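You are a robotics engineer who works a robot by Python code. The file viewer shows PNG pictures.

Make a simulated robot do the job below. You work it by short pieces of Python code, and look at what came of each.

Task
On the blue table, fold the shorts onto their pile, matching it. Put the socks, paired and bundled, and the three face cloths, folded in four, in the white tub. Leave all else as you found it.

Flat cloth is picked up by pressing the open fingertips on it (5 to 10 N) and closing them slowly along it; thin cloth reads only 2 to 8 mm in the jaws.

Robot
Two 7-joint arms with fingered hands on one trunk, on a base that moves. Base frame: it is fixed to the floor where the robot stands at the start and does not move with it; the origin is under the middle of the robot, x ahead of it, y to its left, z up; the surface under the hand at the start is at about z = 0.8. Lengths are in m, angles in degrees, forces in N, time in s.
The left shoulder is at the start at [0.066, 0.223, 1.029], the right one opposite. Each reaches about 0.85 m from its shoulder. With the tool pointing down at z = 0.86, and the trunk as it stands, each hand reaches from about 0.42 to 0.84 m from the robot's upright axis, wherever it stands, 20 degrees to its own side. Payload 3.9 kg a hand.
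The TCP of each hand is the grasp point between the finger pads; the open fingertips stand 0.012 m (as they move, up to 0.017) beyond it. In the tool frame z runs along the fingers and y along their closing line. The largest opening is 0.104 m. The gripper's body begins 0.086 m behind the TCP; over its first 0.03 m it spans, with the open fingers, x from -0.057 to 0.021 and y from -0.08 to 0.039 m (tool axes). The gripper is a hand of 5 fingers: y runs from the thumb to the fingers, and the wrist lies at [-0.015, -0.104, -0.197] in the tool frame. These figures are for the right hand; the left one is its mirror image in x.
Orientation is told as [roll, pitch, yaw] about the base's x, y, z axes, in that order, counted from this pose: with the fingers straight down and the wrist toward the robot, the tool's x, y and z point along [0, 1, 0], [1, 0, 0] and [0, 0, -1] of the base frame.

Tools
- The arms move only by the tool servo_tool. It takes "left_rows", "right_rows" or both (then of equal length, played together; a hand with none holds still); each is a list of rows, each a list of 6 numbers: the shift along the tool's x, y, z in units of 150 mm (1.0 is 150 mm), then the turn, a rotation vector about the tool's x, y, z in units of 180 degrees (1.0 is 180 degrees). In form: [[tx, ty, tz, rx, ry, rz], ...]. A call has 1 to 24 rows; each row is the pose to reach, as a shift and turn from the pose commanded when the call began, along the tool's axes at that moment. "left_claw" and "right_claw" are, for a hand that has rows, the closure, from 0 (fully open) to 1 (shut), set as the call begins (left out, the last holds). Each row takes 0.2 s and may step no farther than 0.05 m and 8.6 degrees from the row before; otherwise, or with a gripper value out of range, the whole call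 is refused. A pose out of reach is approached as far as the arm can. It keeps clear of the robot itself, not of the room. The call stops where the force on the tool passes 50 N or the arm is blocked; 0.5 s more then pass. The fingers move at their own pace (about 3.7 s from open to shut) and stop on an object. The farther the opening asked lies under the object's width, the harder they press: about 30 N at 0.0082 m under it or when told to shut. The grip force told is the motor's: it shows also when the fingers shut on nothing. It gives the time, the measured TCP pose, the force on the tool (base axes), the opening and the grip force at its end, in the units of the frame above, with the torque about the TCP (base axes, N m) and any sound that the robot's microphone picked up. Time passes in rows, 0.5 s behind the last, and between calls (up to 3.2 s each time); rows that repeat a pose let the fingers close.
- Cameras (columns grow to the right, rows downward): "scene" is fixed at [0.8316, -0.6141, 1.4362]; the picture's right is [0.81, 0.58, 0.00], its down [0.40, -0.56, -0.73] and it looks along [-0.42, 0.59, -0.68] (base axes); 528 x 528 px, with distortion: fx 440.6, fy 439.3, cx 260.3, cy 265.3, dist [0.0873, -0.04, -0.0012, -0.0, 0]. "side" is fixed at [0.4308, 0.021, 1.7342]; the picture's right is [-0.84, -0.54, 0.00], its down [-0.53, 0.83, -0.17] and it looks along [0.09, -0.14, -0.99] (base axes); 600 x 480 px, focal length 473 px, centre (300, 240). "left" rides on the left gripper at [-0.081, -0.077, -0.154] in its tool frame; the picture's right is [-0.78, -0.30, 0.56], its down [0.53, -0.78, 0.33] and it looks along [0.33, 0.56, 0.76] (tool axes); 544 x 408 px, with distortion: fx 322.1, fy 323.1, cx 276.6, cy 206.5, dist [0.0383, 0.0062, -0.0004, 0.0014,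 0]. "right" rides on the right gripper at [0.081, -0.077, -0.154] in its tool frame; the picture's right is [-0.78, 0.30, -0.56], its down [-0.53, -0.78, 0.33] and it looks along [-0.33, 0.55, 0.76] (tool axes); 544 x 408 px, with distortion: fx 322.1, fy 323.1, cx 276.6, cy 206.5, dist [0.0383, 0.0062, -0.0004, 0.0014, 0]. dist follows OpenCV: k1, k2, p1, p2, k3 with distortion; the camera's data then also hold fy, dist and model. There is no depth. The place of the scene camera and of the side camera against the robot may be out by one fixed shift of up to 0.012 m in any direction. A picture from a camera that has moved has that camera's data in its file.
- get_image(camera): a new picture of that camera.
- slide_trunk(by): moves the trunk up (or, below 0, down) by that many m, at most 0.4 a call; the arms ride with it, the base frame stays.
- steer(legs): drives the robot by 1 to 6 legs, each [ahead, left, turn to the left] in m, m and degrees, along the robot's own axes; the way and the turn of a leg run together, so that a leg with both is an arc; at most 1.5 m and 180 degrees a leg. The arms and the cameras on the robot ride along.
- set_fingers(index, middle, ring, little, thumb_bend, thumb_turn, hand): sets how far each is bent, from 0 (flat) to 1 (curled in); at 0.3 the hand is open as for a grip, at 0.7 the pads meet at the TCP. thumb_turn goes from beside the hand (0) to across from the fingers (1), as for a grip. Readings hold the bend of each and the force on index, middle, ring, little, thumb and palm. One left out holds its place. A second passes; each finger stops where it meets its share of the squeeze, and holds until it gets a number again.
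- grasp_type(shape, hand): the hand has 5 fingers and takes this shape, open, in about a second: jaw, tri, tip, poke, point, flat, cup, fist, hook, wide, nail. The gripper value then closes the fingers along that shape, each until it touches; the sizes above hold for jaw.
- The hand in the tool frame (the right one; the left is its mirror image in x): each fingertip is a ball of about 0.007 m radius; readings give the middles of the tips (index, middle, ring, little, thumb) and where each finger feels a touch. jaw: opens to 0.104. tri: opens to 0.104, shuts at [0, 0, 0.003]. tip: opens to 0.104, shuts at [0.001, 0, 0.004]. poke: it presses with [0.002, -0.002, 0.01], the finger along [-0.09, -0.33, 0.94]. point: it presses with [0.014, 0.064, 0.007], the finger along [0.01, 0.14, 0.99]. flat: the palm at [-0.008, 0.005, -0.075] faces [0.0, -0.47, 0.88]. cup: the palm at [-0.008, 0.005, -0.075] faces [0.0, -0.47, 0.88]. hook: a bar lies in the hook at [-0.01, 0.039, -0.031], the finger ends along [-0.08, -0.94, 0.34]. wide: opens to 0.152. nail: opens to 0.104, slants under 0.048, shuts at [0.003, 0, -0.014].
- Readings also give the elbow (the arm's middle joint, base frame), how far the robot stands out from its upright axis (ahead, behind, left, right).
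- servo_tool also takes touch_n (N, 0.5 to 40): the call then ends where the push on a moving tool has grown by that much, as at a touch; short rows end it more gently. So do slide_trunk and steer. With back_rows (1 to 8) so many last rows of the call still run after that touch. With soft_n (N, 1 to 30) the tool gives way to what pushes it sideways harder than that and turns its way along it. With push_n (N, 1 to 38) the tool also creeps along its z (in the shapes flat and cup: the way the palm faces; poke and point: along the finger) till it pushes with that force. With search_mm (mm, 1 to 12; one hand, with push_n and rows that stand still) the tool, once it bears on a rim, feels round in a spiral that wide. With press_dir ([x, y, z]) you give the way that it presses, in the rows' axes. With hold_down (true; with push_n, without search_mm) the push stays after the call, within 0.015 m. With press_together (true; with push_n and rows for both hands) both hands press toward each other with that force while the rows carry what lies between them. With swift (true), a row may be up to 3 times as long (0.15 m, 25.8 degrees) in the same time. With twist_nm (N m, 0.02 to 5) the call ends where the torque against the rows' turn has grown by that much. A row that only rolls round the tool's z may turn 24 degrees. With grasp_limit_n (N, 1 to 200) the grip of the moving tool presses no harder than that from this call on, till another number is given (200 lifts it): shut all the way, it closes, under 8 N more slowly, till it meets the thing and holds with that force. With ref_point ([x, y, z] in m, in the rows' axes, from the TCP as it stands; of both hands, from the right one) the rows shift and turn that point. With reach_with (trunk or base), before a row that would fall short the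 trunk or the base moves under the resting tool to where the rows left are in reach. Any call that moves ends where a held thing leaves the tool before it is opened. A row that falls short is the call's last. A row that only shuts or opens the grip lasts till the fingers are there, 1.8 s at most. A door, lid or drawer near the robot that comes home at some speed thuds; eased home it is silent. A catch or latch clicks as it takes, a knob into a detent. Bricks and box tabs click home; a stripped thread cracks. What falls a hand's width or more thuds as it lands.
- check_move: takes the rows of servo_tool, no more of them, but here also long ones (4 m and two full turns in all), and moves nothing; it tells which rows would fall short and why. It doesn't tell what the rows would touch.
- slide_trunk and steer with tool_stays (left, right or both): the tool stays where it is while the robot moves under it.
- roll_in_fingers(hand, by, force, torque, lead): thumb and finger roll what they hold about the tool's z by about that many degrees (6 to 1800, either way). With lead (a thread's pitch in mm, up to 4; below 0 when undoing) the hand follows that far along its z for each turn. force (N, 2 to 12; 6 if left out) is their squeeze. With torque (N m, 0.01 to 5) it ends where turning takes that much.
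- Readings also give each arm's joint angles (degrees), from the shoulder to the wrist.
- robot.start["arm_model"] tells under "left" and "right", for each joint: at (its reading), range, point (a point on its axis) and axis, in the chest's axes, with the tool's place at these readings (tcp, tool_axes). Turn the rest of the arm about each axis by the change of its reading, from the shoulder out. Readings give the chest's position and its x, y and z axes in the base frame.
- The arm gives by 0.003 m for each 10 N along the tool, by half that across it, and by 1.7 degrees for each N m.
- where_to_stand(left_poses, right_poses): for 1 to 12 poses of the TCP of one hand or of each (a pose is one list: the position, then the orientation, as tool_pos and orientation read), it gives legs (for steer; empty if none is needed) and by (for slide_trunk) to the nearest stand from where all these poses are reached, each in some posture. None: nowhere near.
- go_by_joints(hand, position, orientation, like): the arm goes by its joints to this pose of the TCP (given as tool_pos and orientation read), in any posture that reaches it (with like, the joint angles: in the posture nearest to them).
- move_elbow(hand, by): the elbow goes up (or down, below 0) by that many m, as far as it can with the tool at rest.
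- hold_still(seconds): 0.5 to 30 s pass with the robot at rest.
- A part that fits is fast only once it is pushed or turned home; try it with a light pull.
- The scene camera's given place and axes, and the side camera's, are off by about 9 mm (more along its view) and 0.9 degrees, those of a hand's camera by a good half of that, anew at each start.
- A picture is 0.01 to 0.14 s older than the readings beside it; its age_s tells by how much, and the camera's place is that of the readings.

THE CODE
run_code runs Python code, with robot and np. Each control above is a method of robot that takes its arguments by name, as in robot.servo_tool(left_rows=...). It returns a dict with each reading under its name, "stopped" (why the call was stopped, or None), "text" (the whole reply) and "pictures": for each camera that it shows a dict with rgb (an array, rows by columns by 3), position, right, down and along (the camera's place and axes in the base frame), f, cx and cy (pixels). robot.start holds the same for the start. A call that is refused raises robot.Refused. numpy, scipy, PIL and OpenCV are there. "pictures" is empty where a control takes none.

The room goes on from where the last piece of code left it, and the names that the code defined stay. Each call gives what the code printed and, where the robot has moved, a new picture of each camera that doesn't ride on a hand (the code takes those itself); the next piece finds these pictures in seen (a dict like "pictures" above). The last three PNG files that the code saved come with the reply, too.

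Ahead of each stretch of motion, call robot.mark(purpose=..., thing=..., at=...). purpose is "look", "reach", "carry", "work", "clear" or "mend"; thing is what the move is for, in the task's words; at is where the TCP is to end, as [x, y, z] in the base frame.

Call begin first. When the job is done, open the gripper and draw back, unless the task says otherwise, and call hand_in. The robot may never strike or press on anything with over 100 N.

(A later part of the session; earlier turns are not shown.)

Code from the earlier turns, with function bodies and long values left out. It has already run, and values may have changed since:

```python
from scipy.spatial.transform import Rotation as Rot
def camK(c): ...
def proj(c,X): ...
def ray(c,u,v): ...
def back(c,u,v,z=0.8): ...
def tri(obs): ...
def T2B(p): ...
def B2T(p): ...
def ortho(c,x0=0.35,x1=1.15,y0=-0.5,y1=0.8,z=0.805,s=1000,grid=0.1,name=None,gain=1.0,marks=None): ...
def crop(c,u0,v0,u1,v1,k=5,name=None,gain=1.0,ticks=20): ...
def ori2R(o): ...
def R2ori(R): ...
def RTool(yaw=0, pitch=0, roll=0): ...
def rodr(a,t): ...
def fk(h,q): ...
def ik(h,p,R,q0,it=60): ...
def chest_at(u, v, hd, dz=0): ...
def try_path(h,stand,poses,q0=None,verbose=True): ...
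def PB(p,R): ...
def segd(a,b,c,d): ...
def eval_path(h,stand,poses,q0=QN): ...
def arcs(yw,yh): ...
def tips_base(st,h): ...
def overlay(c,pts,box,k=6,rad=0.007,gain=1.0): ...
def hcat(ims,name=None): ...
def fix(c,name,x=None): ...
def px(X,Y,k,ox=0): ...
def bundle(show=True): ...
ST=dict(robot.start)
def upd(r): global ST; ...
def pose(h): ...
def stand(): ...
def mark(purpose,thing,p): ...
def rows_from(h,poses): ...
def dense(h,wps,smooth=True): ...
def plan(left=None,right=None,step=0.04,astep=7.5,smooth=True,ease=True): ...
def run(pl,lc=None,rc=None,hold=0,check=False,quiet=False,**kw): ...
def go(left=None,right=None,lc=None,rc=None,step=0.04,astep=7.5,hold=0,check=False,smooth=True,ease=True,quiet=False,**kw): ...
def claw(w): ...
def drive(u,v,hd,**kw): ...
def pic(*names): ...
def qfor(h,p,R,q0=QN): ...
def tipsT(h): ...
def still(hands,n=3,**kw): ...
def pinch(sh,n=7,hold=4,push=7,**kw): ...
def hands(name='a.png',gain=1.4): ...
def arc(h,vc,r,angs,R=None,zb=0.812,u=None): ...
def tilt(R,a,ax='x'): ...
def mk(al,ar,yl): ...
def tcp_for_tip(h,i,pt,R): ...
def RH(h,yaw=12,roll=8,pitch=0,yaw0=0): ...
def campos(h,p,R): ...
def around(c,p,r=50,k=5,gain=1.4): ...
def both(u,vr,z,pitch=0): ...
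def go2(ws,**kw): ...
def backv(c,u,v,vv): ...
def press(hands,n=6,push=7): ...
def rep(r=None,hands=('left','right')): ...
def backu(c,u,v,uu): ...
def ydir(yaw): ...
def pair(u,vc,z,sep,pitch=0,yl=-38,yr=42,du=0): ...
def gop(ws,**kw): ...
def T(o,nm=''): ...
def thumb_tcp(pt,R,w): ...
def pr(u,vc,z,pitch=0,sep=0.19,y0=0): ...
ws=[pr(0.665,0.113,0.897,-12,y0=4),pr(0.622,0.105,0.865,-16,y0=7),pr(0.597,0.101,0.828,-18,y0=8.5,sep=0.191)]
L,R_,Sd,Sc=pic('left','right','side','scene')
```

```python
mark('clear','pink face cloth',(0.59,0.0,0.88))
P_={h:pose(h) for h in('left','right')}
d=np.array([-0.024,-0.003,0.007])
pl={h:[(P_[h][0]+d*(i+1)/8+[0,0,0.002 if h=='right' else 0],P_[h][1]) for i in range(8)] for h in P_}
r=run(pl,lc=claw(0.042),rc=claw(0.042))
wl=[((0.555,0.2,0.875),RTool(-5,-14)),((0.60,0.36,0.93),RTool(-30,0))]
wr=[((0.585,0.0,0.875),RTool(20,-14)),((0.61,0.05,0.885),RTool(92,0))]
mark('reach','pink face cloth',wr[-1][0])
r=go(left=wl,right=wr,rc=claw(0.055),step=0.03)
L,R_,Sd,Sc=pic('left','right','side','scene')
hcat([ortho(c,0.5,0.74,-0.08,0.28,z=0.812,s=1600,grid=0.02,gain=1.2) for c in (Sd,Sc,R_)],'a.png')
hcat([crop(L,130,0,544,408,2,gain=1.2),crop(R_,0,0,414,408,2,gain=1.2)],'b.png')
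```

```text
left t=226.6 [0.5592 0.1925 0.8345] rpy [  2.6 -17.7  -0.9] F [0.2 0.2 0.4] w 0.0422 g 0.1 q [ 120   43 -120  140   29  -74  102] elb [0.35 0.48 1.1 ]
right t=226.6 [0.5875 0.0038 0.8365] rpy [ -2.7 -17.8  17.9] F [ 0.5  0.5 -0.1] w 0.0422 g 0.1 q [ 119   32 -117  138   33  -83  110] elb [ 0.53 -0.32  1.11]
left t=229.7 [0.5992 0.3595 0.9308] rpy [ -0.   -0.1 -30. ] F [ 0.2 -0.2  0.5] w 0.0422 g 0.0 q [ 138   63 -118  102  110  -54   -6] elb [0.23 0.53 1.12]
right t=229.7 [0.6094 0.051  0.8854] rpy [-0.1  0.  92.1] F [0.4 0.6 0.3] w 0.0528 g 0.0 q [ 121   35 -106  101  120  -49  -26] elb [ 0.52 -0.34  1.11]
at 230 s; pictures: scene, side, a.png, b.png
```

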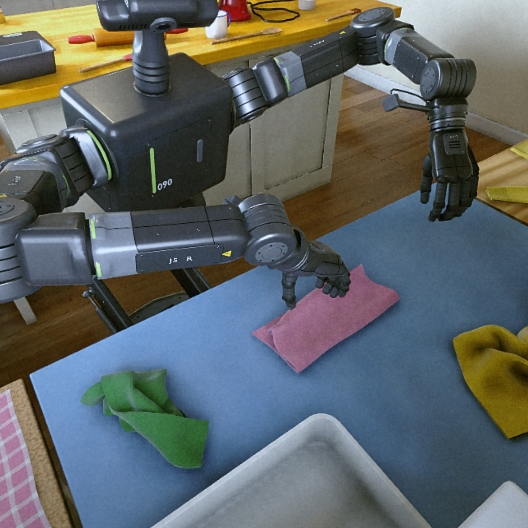

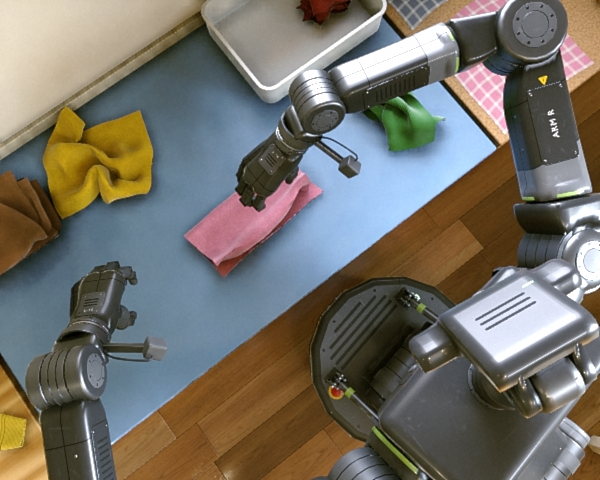

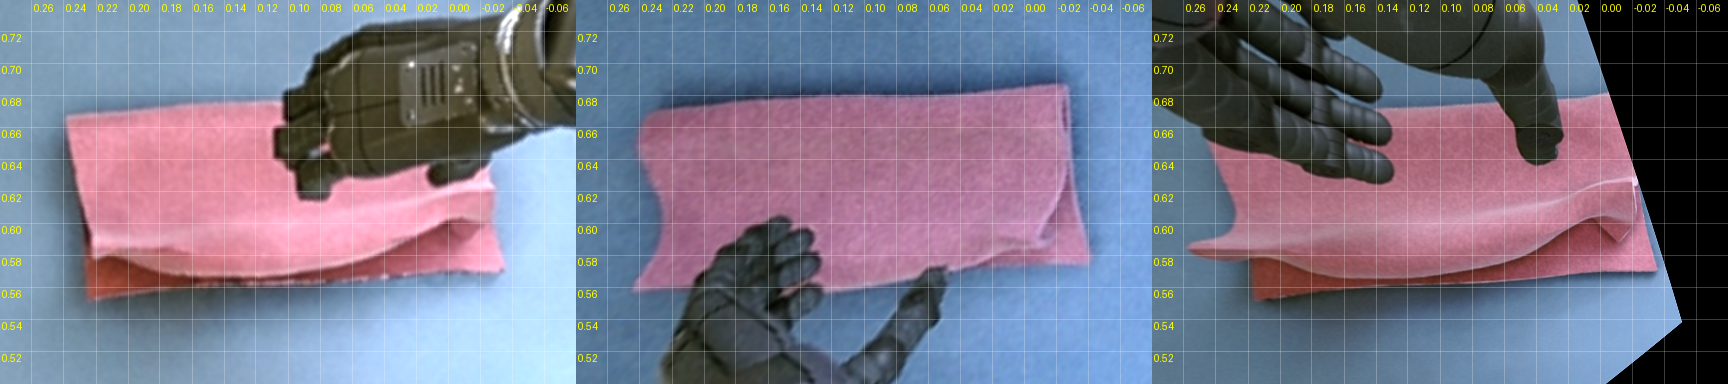

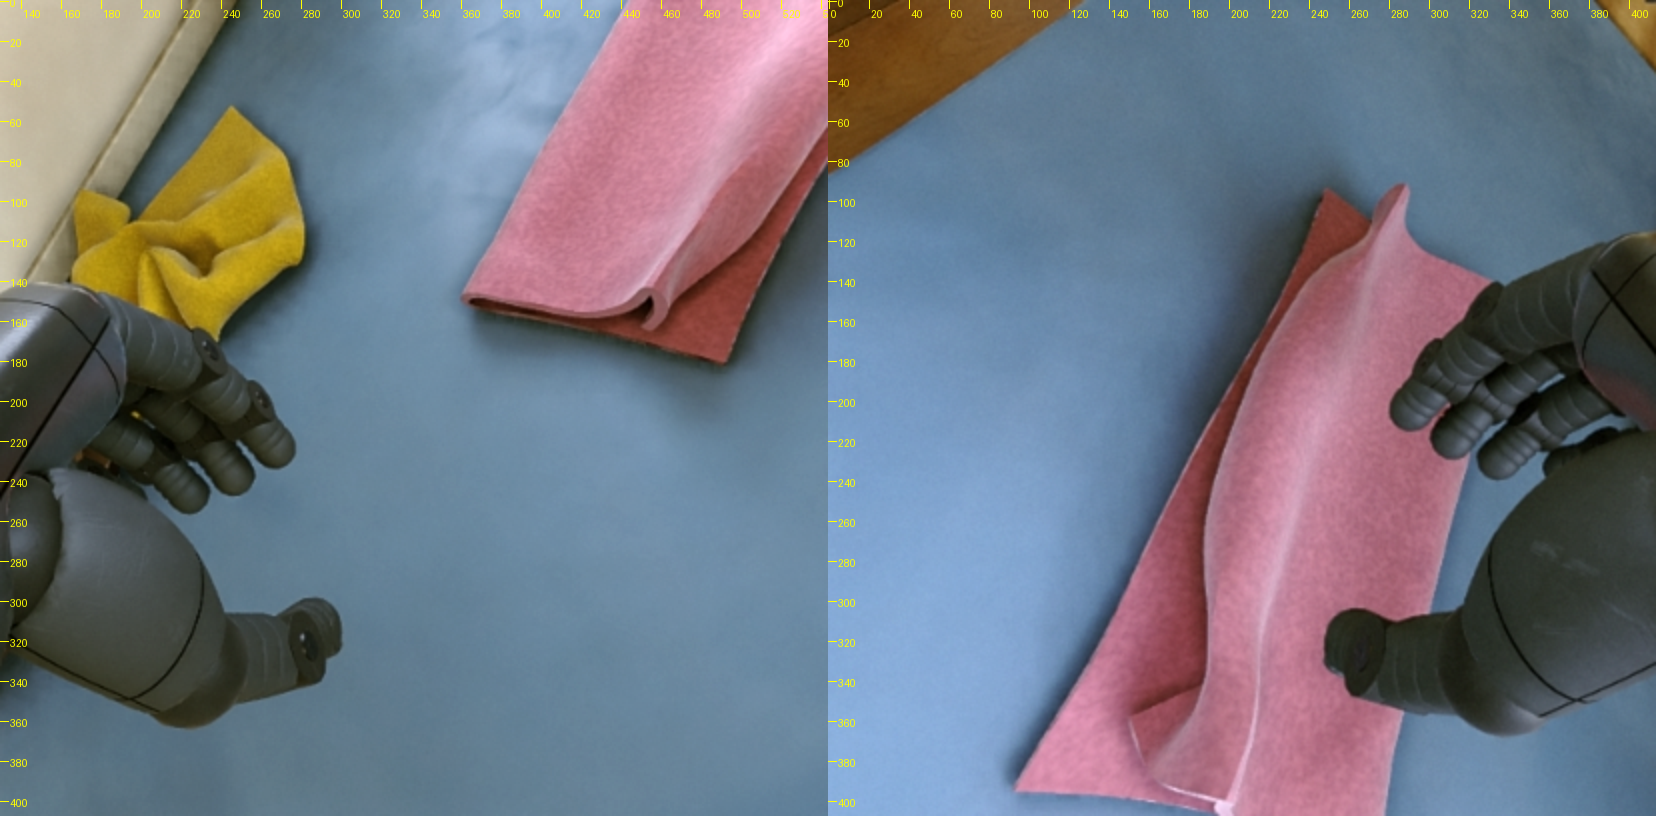

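```python
mark('reach','pink face cloth',(0.619,0.103,0.815))
r=go(right=[((0.619,0.103,0.85),RTool(94)),((0.619,0.103,0.825),RTool(94))],step=0.02,quiet=True)
r=press(('right',),6,9)
r=pinch({'right':(0,0,0)},n=1,hold=1,push=9)
print(ST['right_fingertips'])
R_,Sc,L=pic('right','scene','left')
hcat([around(R_,[0.619,0.103,0.81],130,2),around(Sc,[0.619,0.103,0.81],80,4),crop(L,300,0,544,200,3)],'a.png')
```

```text
right t=232.9 [0.6201 0.103  0.8165] rpy [-0.3 -0.4 93.8] F [ 0.8 -0.2  9.7] w 0.0543 g 0.0 q [ 112   26 -107   93  116  -42  -28] elb [ 0.54 -0.28  1.08]
right t=236.3 [0.6201 0.1036 0.8172] rpy [-0.3 -0.3 93.8] F [0.5 0.9 9. ] w 0.0 g 30.0 q [ 112   26 -107   93  116  -43  -28] elb [ 0.54 -0.28  1.08]
[[0.006, 0.004, 0.0039], [-0.0121, 0.0044, 0.0037], [-0.0282, 0.0015, 0.0008], [-0.0431, 0.0016, -0.0126], [-0.0011, -0.0156, 0.0032]]
at 237 s; pictures: scene, side, a.png
```

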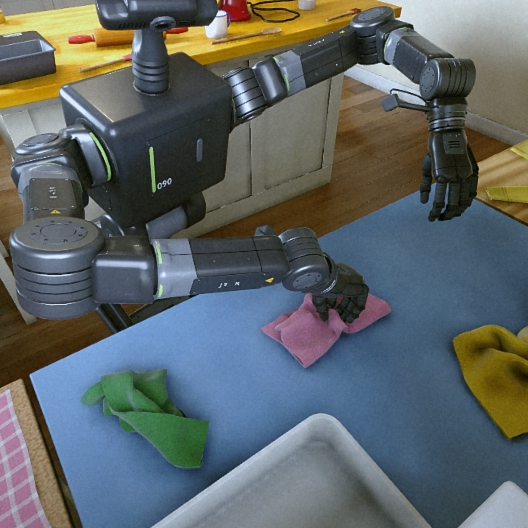

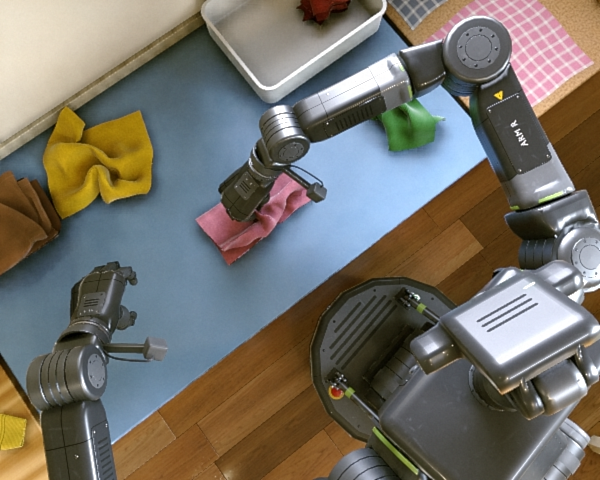

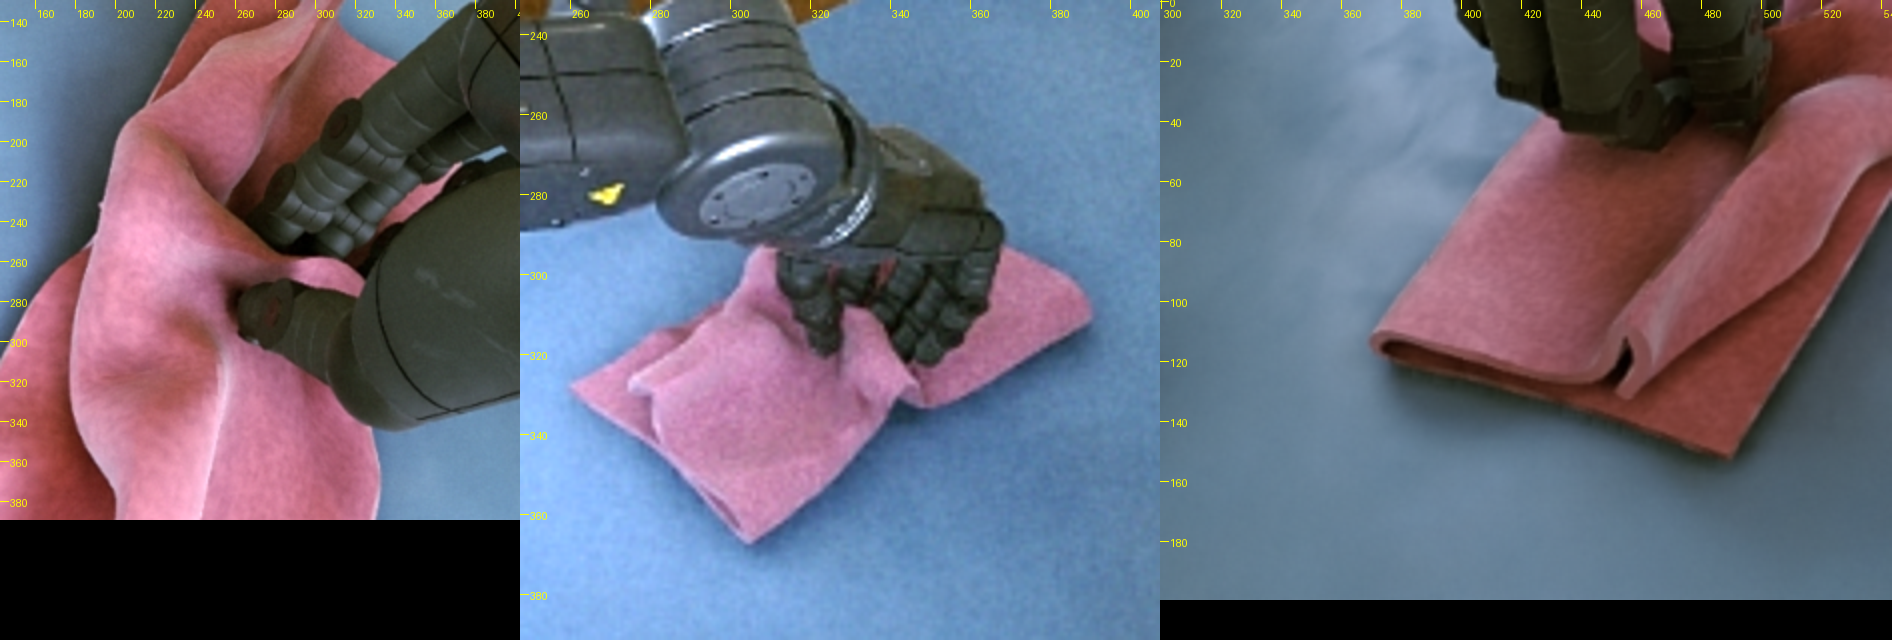

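```python
mark('work','pink face cloth',(0.65,0.09,0.97))
r=go(right=[((0.62,0.103,0.88),RTool(94)),((0.65,0.09,0.97),RTool(92))],step=0.022)
R_,Sc,L,Sd=pic('right','scene','left','side')
hcat([around(R_,[0.65,0.09,0.9],150,2),around(Sc,[0.65,0.09,0.9],75,4),around(Sd,[0.65,0.09,0.9],75,4)],'a.png')
crop(L,200,0,544,250,3,'b.png')
```

```text
right t=239.0 [0.6501 0.0901 0.9647] rpy [ 0.3  0.4 92.3] F [ 0.3  0.  -0.7] w 0.0 g 29.3 q [122  25 -98  82 127 -61 -30] elb [ 0.53 -0.28  1.14]
at 240 s; pictures: scene, side, a.png, b.png
```

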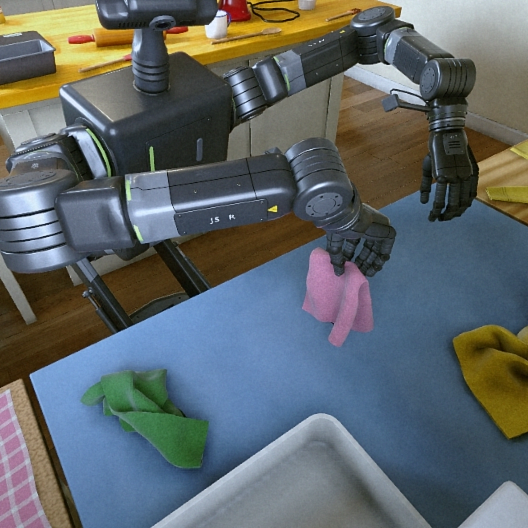

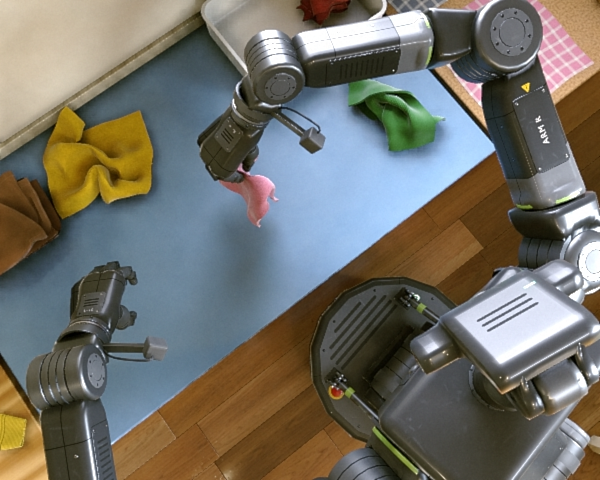

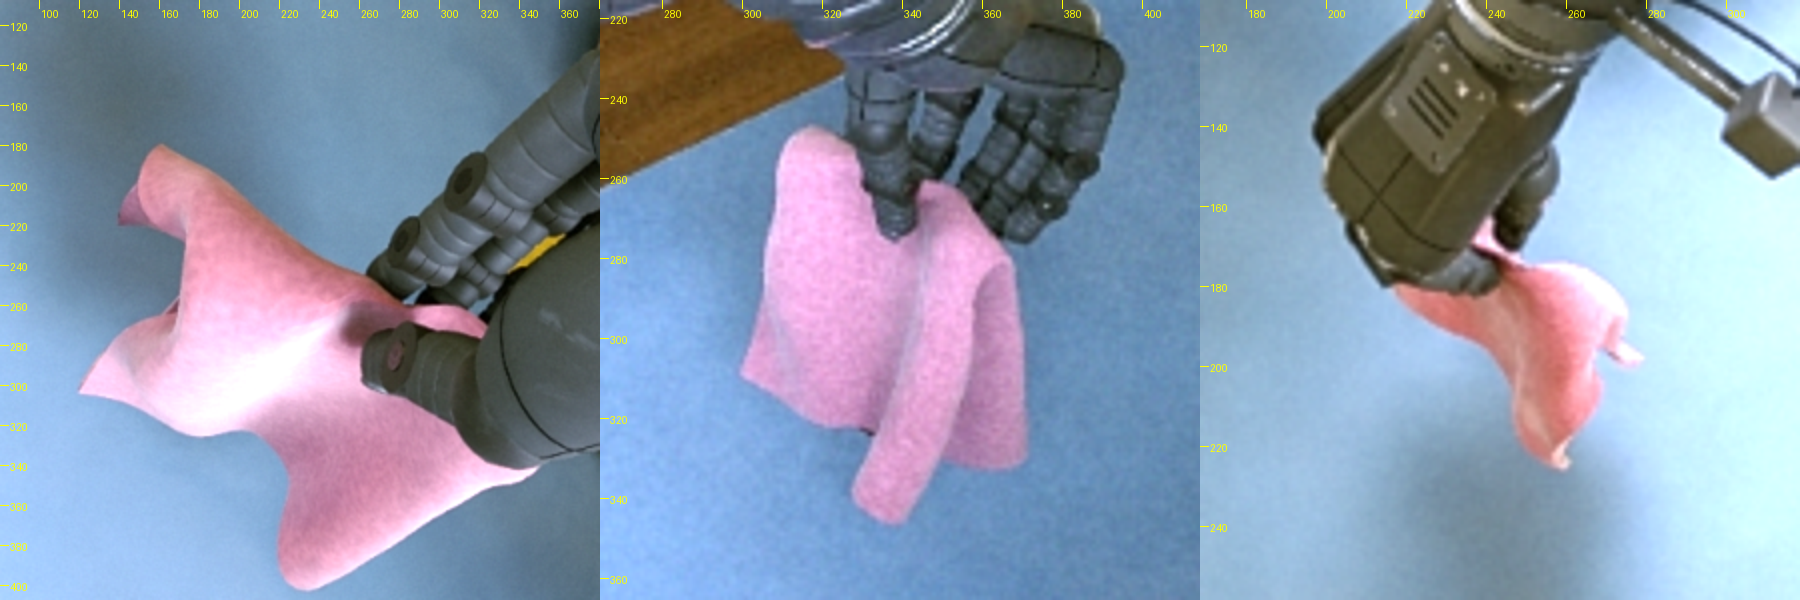

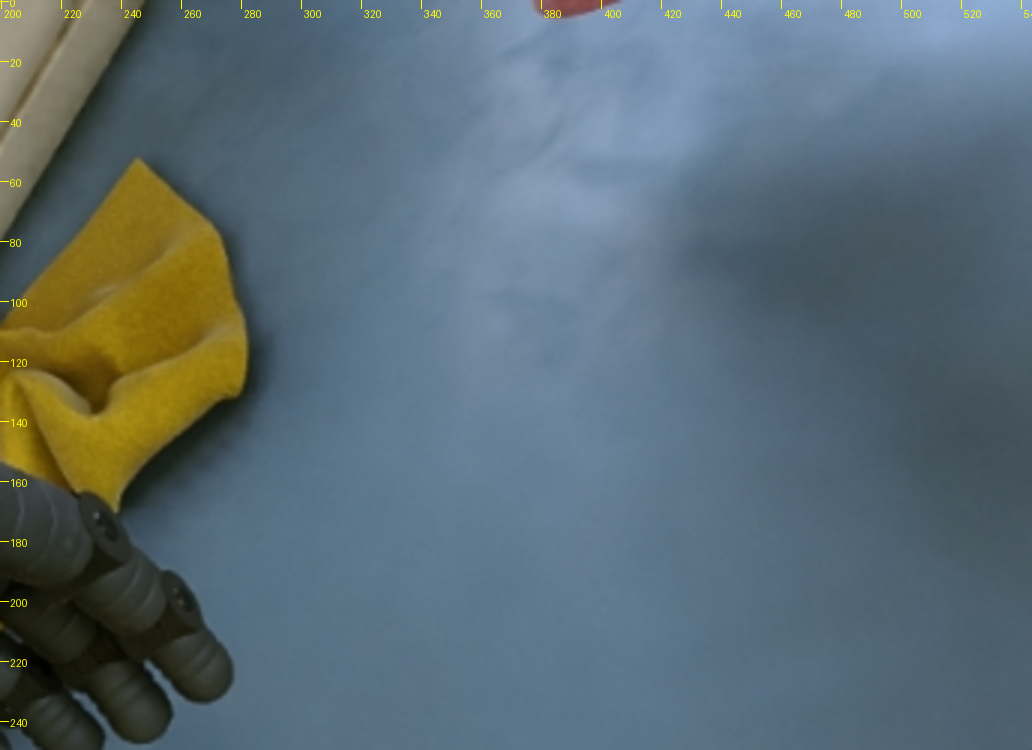

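```python
def tubpath(dz=0,u=0.885,vend=-0.203):
    return [((u-0.02,0.04,0.972),RTool(90)),((u,-0.06,0.968+dz*0.3),RTool(90)),((u,vend+0.07,0.95+dz*0.5),RTool(90,-3)),((u,vend+0.022,0.905+dz*0.8),RTool(90,-6)),((u,vend,0.85+dz),RTool(90,-9))]
print(eval_path('right',(0.2,-0.08,20,0),tubpath(),ST['right_joint angles'])[::2])
mark('carry','pink face cloth',(0.885,-0.203,0.83))
r=drive(0.2,-0.08,20)
go(right=tubpath(),step=0.02,check=True)
```

```text
(np.float64(26.911421291612307), [array([111.42825761,  21.82129155, -80.70794741,  46.91142129,
       113.42909776, -78.82161347, -43.32148962]), array([108.98951268,  33.28295816, -75.66349969,  50.95029435,
       111.89130962, -84.60969146, -49.22958012]), array([104.01792963,  44.05910116, -70.65990025,  57.20936042,
       113.02883197, -85.7962582 , -53.78016257]), array([ 95.86216252,  51.03947514, -66.19850955,  60.03632526,
       114.75202771, -84.01756408, -60.30312194]), array([ 86.366688  ,  53.85538874, -61.67737037,  60.13281819,
       116.406931  , -80.69173466, -67.18573131])])
left t=241.3 [0.6096 0.3562 0.9302] rpy [  0.1  -0.1 -20.3] F [ 0.  -0.4  0.8] w 0.0422 g 0.0 q [ 137   63 -119  102  110  -54   -6] elb [0.22 0.47 1.12]
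right t=241.3 [0.7047 0.0988 0.9642] rpy [  0.4   0.4 101.9] F [ 0.3  0.3 -0.5] w 0.0 g 30.2 q [122  26 -98  82 127 -61 -30] elb [ 0.64 -0.29  1.14]
stand [ 0.2   -0.081 19.6  ]
every row is in reach
right fingertips at the last pose, as now bent (base frame): [[0.814, -0.324, 0.966], [0.831, -0.33, 0.965], [0.846, -0.338, 0.969], [0.86, -0.343, 0.982], [0.813, -0.345, 0.967]]
every row is in reach
right fingertips at the last pose, as now bent (base frame): [[0.759, -0.484, 0.847], [0.776, -0.49, 0.846], [0.79, -0.498, 0.85], [0.804, -0.505, 0.862], [0.758, -0.505, 0.845]]
at 242 s; pictures: scene, side
```

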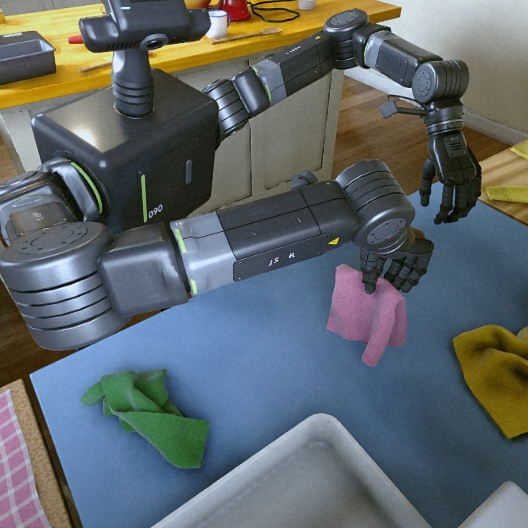

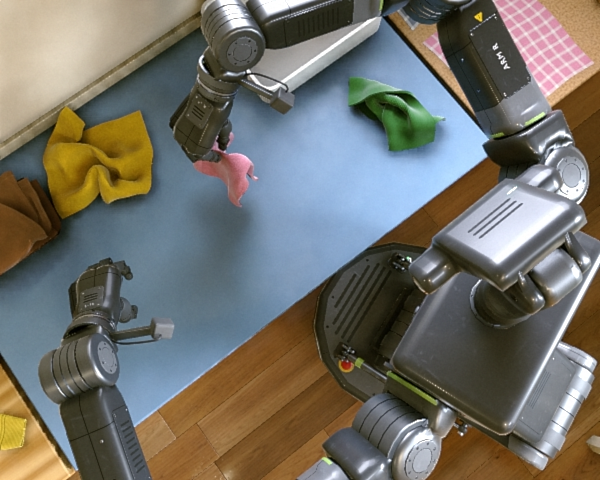

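```python
tp_=tubpath()
r=go(right=tp_[:1],step=0.035,quiet=True)
r=go(right=tp_[1:4],step=0.018)
R_,Sc,Sd=pic('right','scene','side')
hcat([crop(R_,0,0,450,408,2,gain=1.2),around(Sd,[0.88,-0.13,0.85],70,4),around(Sc,[0.88,-0.13,0.85],70,3)],'a.png')
```

```text
right t=249.6 [ 0.8857 -0.1814  0.9045] rpy [-0.1 -5.7 90.2] F [ 0.6  0.5 -0.1] w 0.0 g 30.0 q [111  52 -95  59 132 -76 -66] elb [ 0.62 -0.42  1.06]
at 250 s; pictures: scene, side, a.png
```

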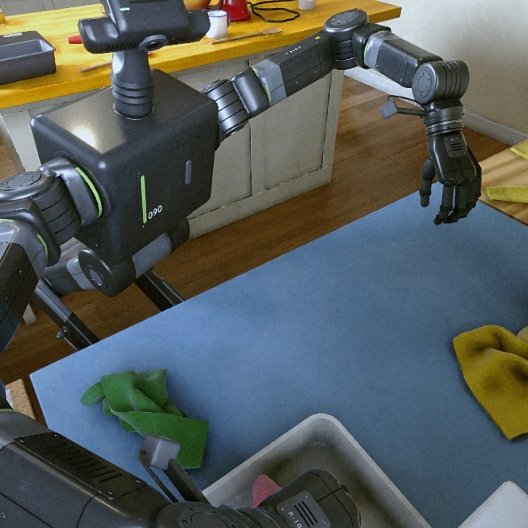

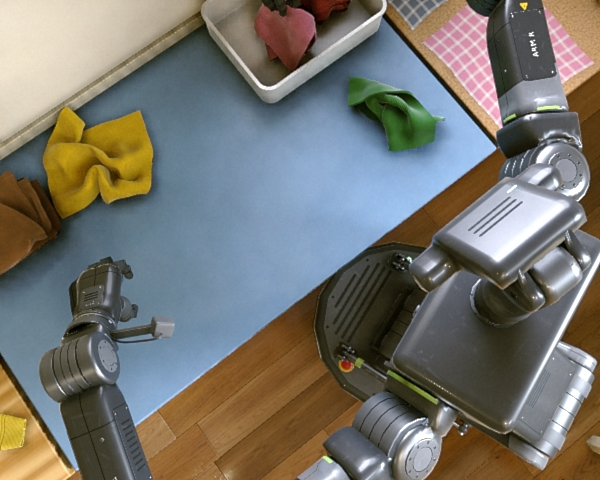

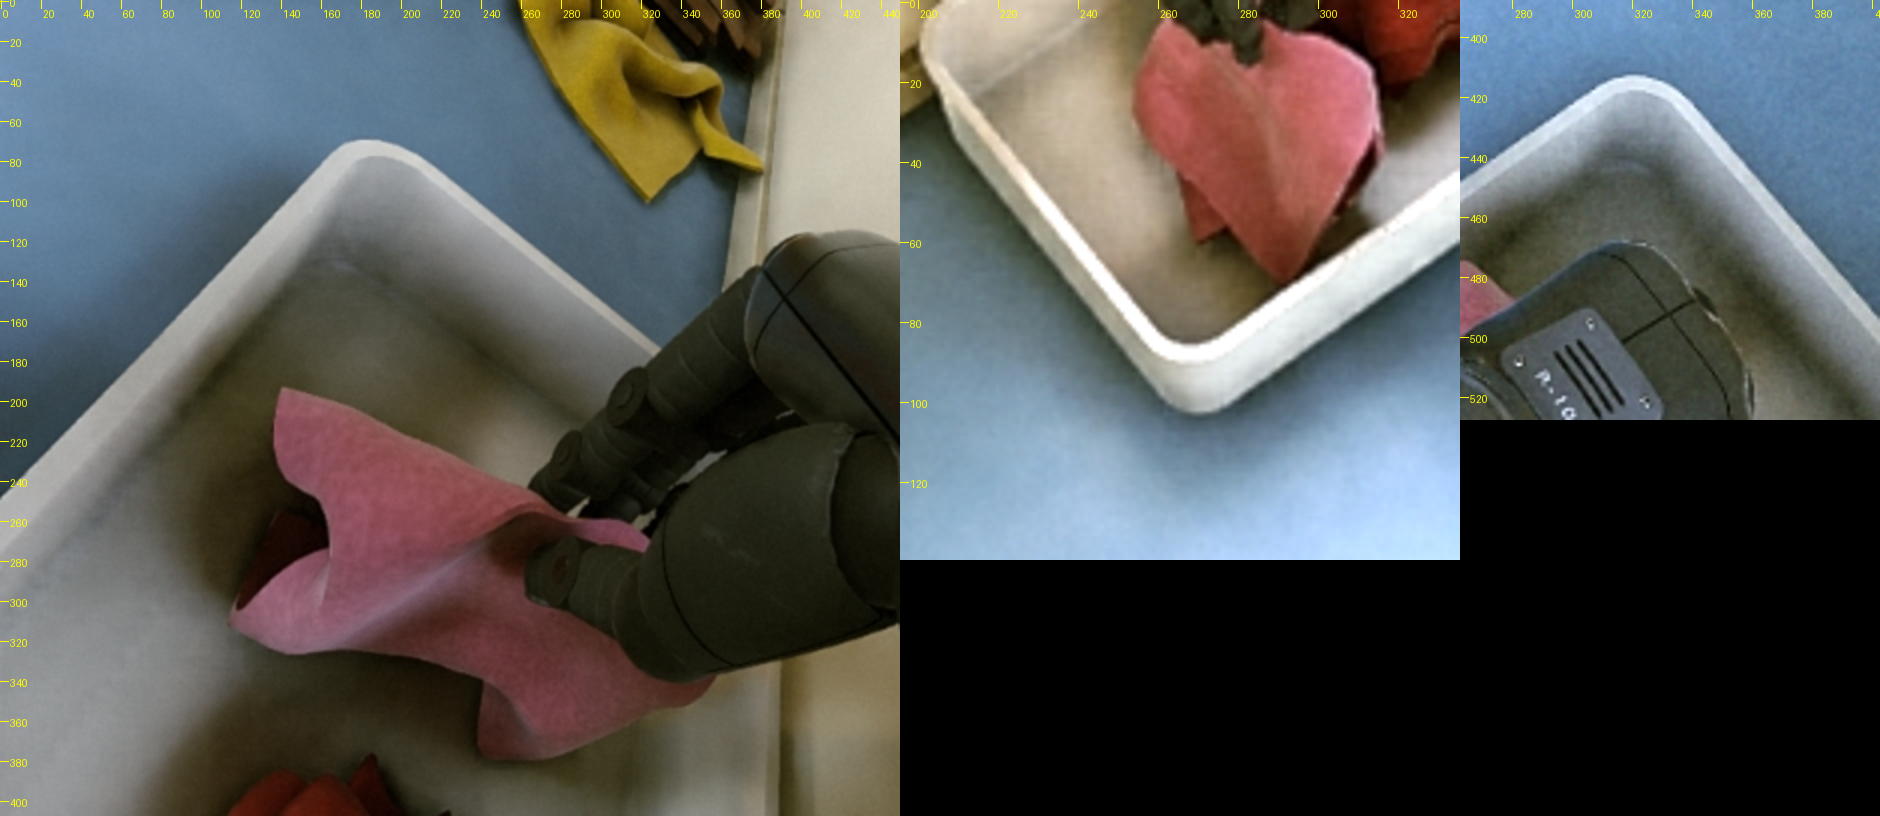

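```python
mark('mend','pink face cloth',(0.885,-0.23,0.86))
r=go(right=[((0.885,-0.155,0.948),RTool(90,-4)),((0.885,-0.082,0.945),RTool(90,-10)),((0.885,-0.08,0.922),RTool(90,-12))],step=0.018)
Rm,Sm=pic('right','side')
r=go(right=[((0.885,-0.145,0.912),RTool(90,-12)),((0.885,-0.198,0.888),RTool(90,-12)),((0.885,-0.228,0.862),RTool(90,-12))],step=0.014)
R_,Sc,Sd=pic('right','scene','side')
hcat([crop(R_,0,50,450,408,2,gain=1.2),around(Sd,[0.88,-0.13,0.85],70,4)],'a.png')
hcat([crop(Rm,0,50,450,408,2,gain=1.2),around(Sm,[0.88,-0.13,0.85],70,4)],'b.png')
```

```text
right t=252.1 [ 0.8848 -0.0798  0.9229] rpy [  0.1 -12.1  90. ] F [0.2 0.3 0. ] w 0.0 g 30.0 q [108  44 -91  59 134 -69 -61] elb [ 0.64 -0.38  1.06]
right t=255.4 [ 0.885  -0.228   0.8613] rpy [  0.2 -12.2  90. ] F [ 0.2  0.3 -0.3] w 0.0 g 29.8 q [102  58 -90  57 138 -76 -77] elb [ 0.61 -0.45  1.03]
at 256 s; pictures: scene, side, a.png, b.png
```

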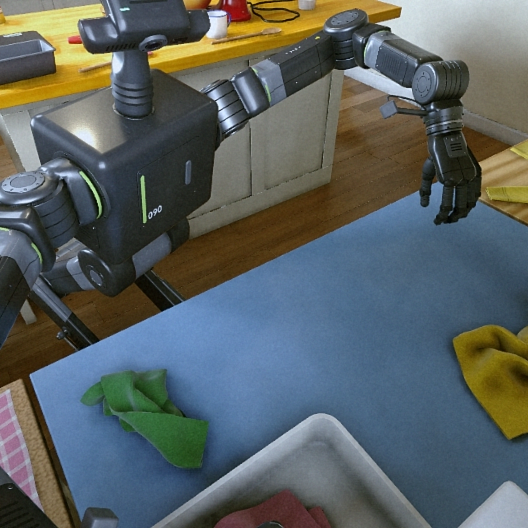

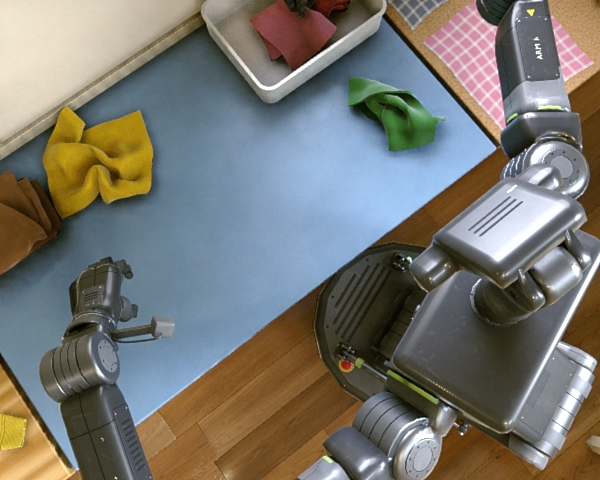

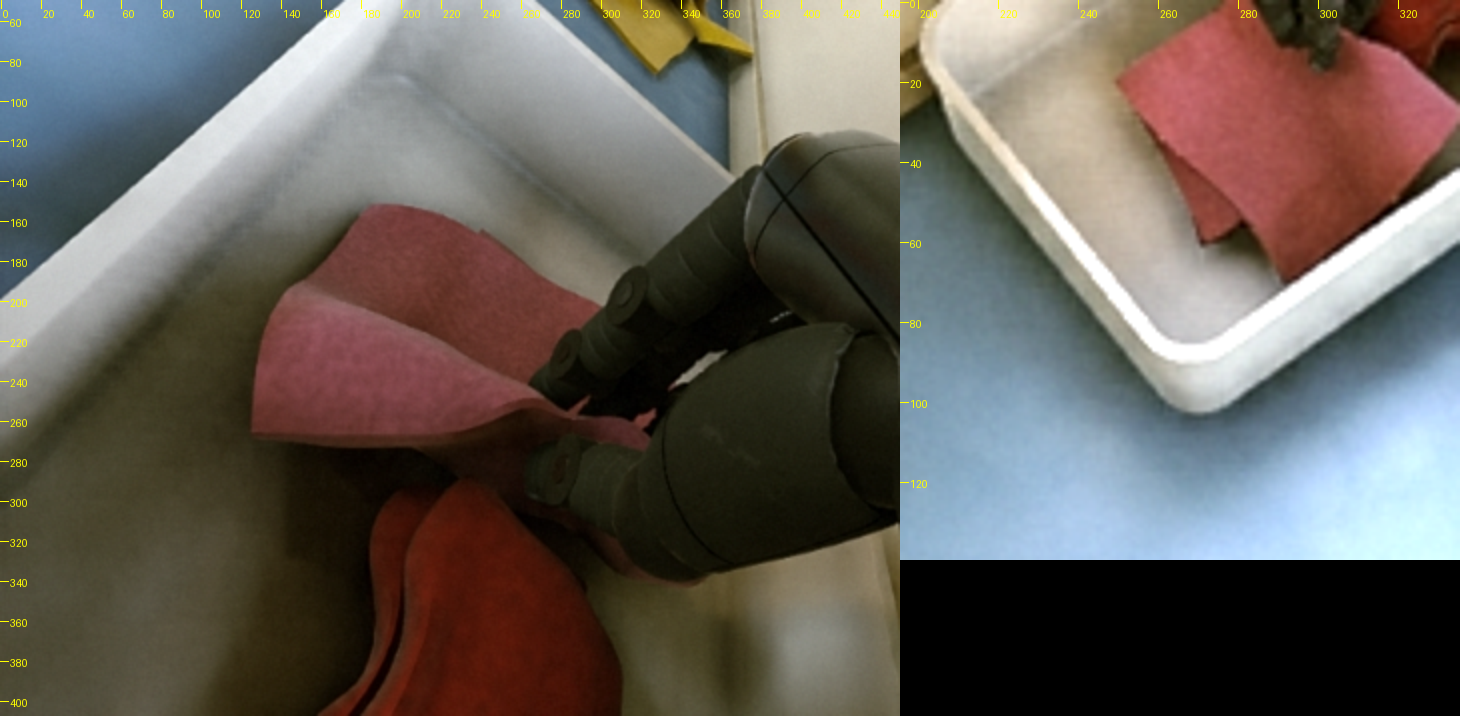

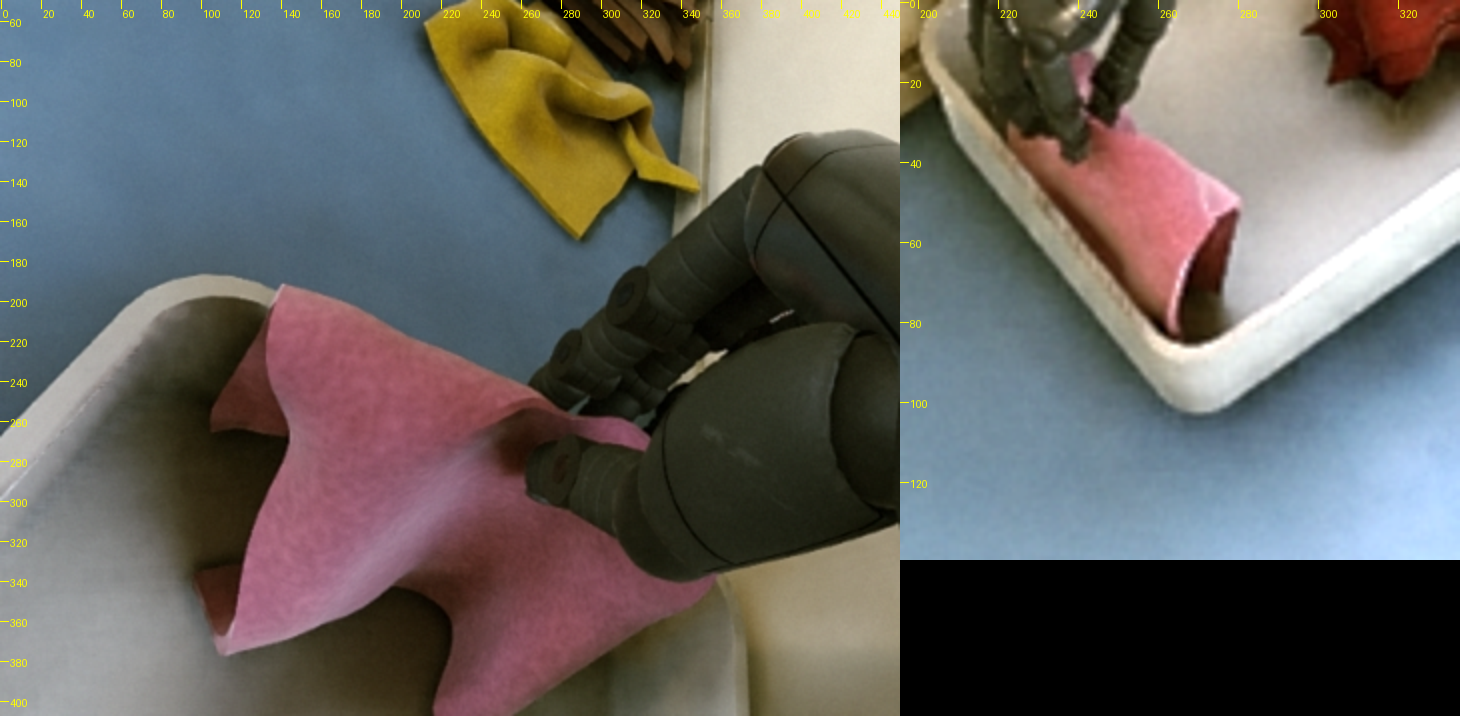

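```python
mark('carry','pink face cloth',(0.885,-0.205,0.83))
r=go(right=[((0.887,-0.218,0.843),RTool(90,-12)),((0.888,-0.204,0.832),RTool(90,-10))],step=0.008)
Rm=pic('right')
p,R=pose('right')
mark('clear','pink face cloth',(0.84,-0.2,0.95))
r=run({'right':[(p+np.array([0,-0.002,0.008])*(i+1)/6,R) for i in range(6)]},rc=claw(0.03),quiet=True)
r=go(right=[((0.885,-0.21,0.89),RTool(90,-8)),((0.80,-0.23,0.95),RTool(75,0))],step=0.025)
R_,Sc,Sd=pic('right','scene','side')
hcat([crop(R_,0,0,544,408,2,gain=1.3),crop(Rm,100,100,400,408,2,gain=1.3)],'a.png')
hcat([ortho(c,0.76,1.03,-0.38,-0.04,z=0.825,s=2000,grid=0.05,gain=1.3) for c in (Sd,R_)],'b.png')
```

```text
right t=257.2 [ 0.8884 -0.2041  0.8346] rpy [-0.5 -9.8 89.8] F [ 0.8 -1.2  5.8] w 0.0 g 30.1 q [101  55 -93  58 137 -71 -76] elb [ 0.61 -0.44  1.03]
right t=261.0 [ 0.7998 -0.2307  0.9501] rpy [-0.1 -0.1 75.1] F [0.5 0.5 0.2] w 0.0293 g 0.0 q [122  71 -96  91 118 -73 -35] elb [ 0.55 -0.51  1.07]
at 261 s; pictures: scene, side, a.png, b.png
```

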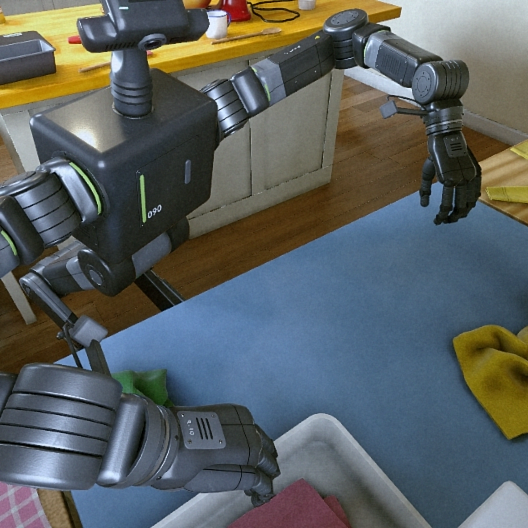

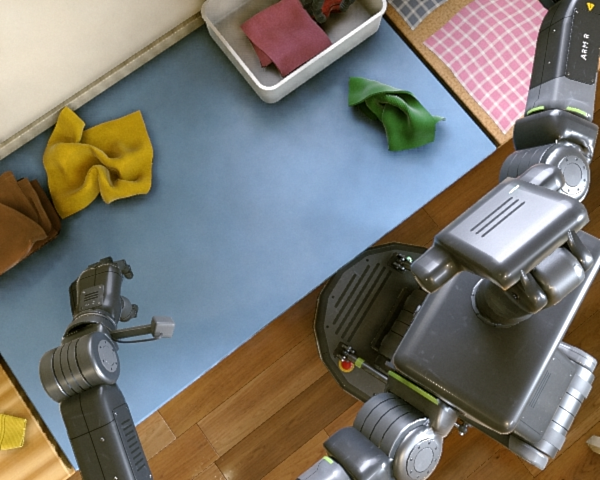

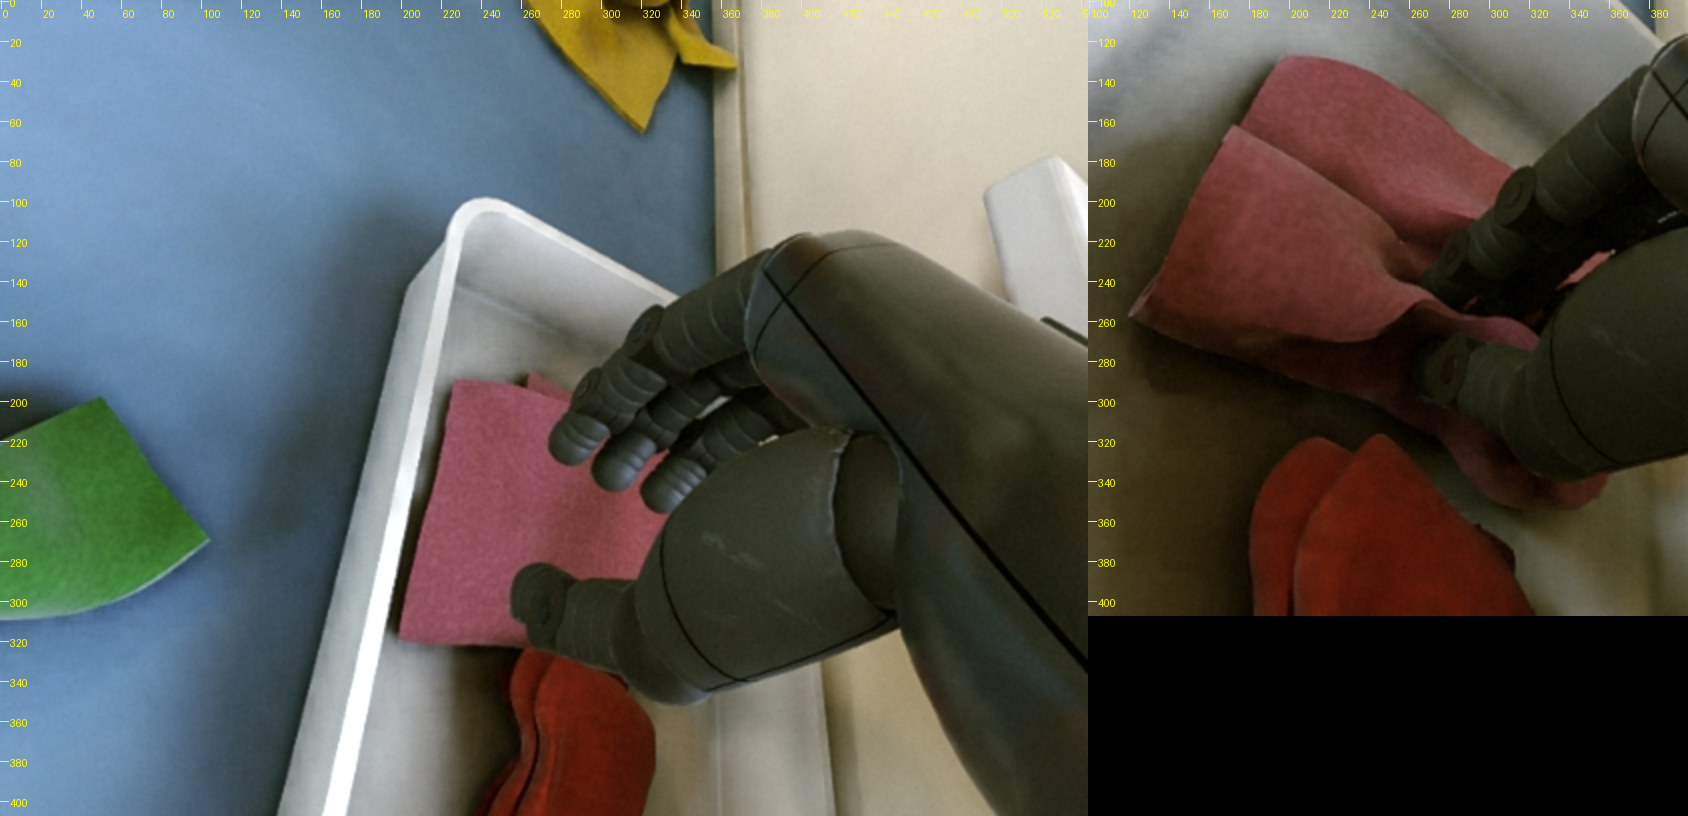

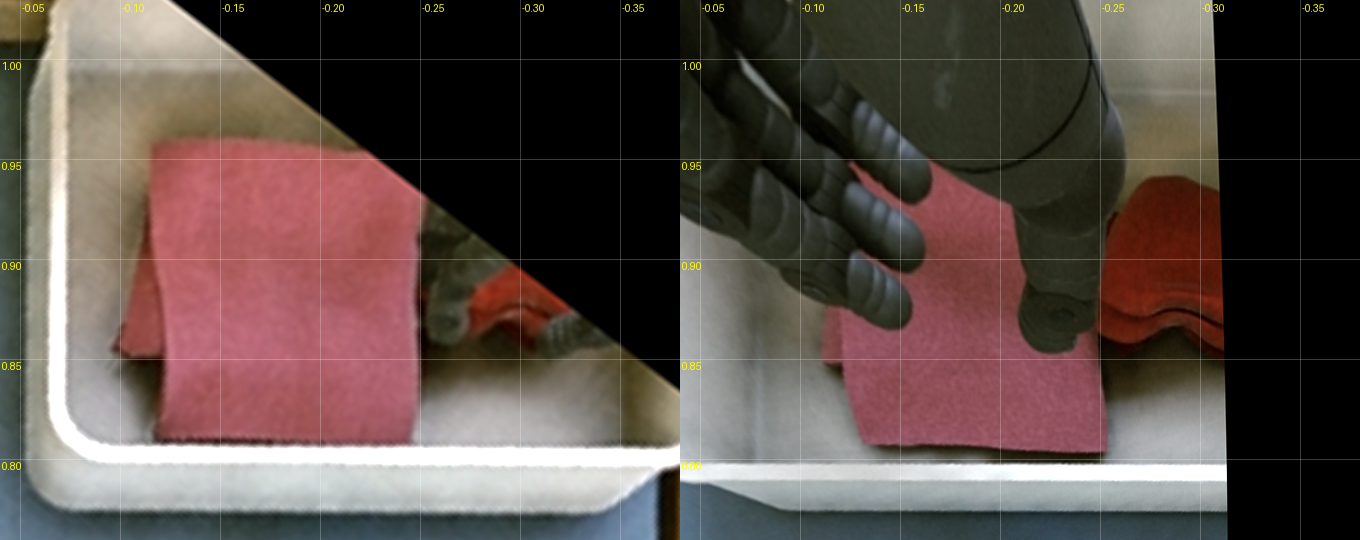

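```python
hcat([crop(Sd,230,0,340,90,8,gain=1.3),crop(Sc,215,460,365,528,6,gain=1.8)],'a.png')
crop(R_,180,160,340,340,6,'b.png',gain=1.5)
```

```text
at 261 s; pictures: a.png, b.png
```

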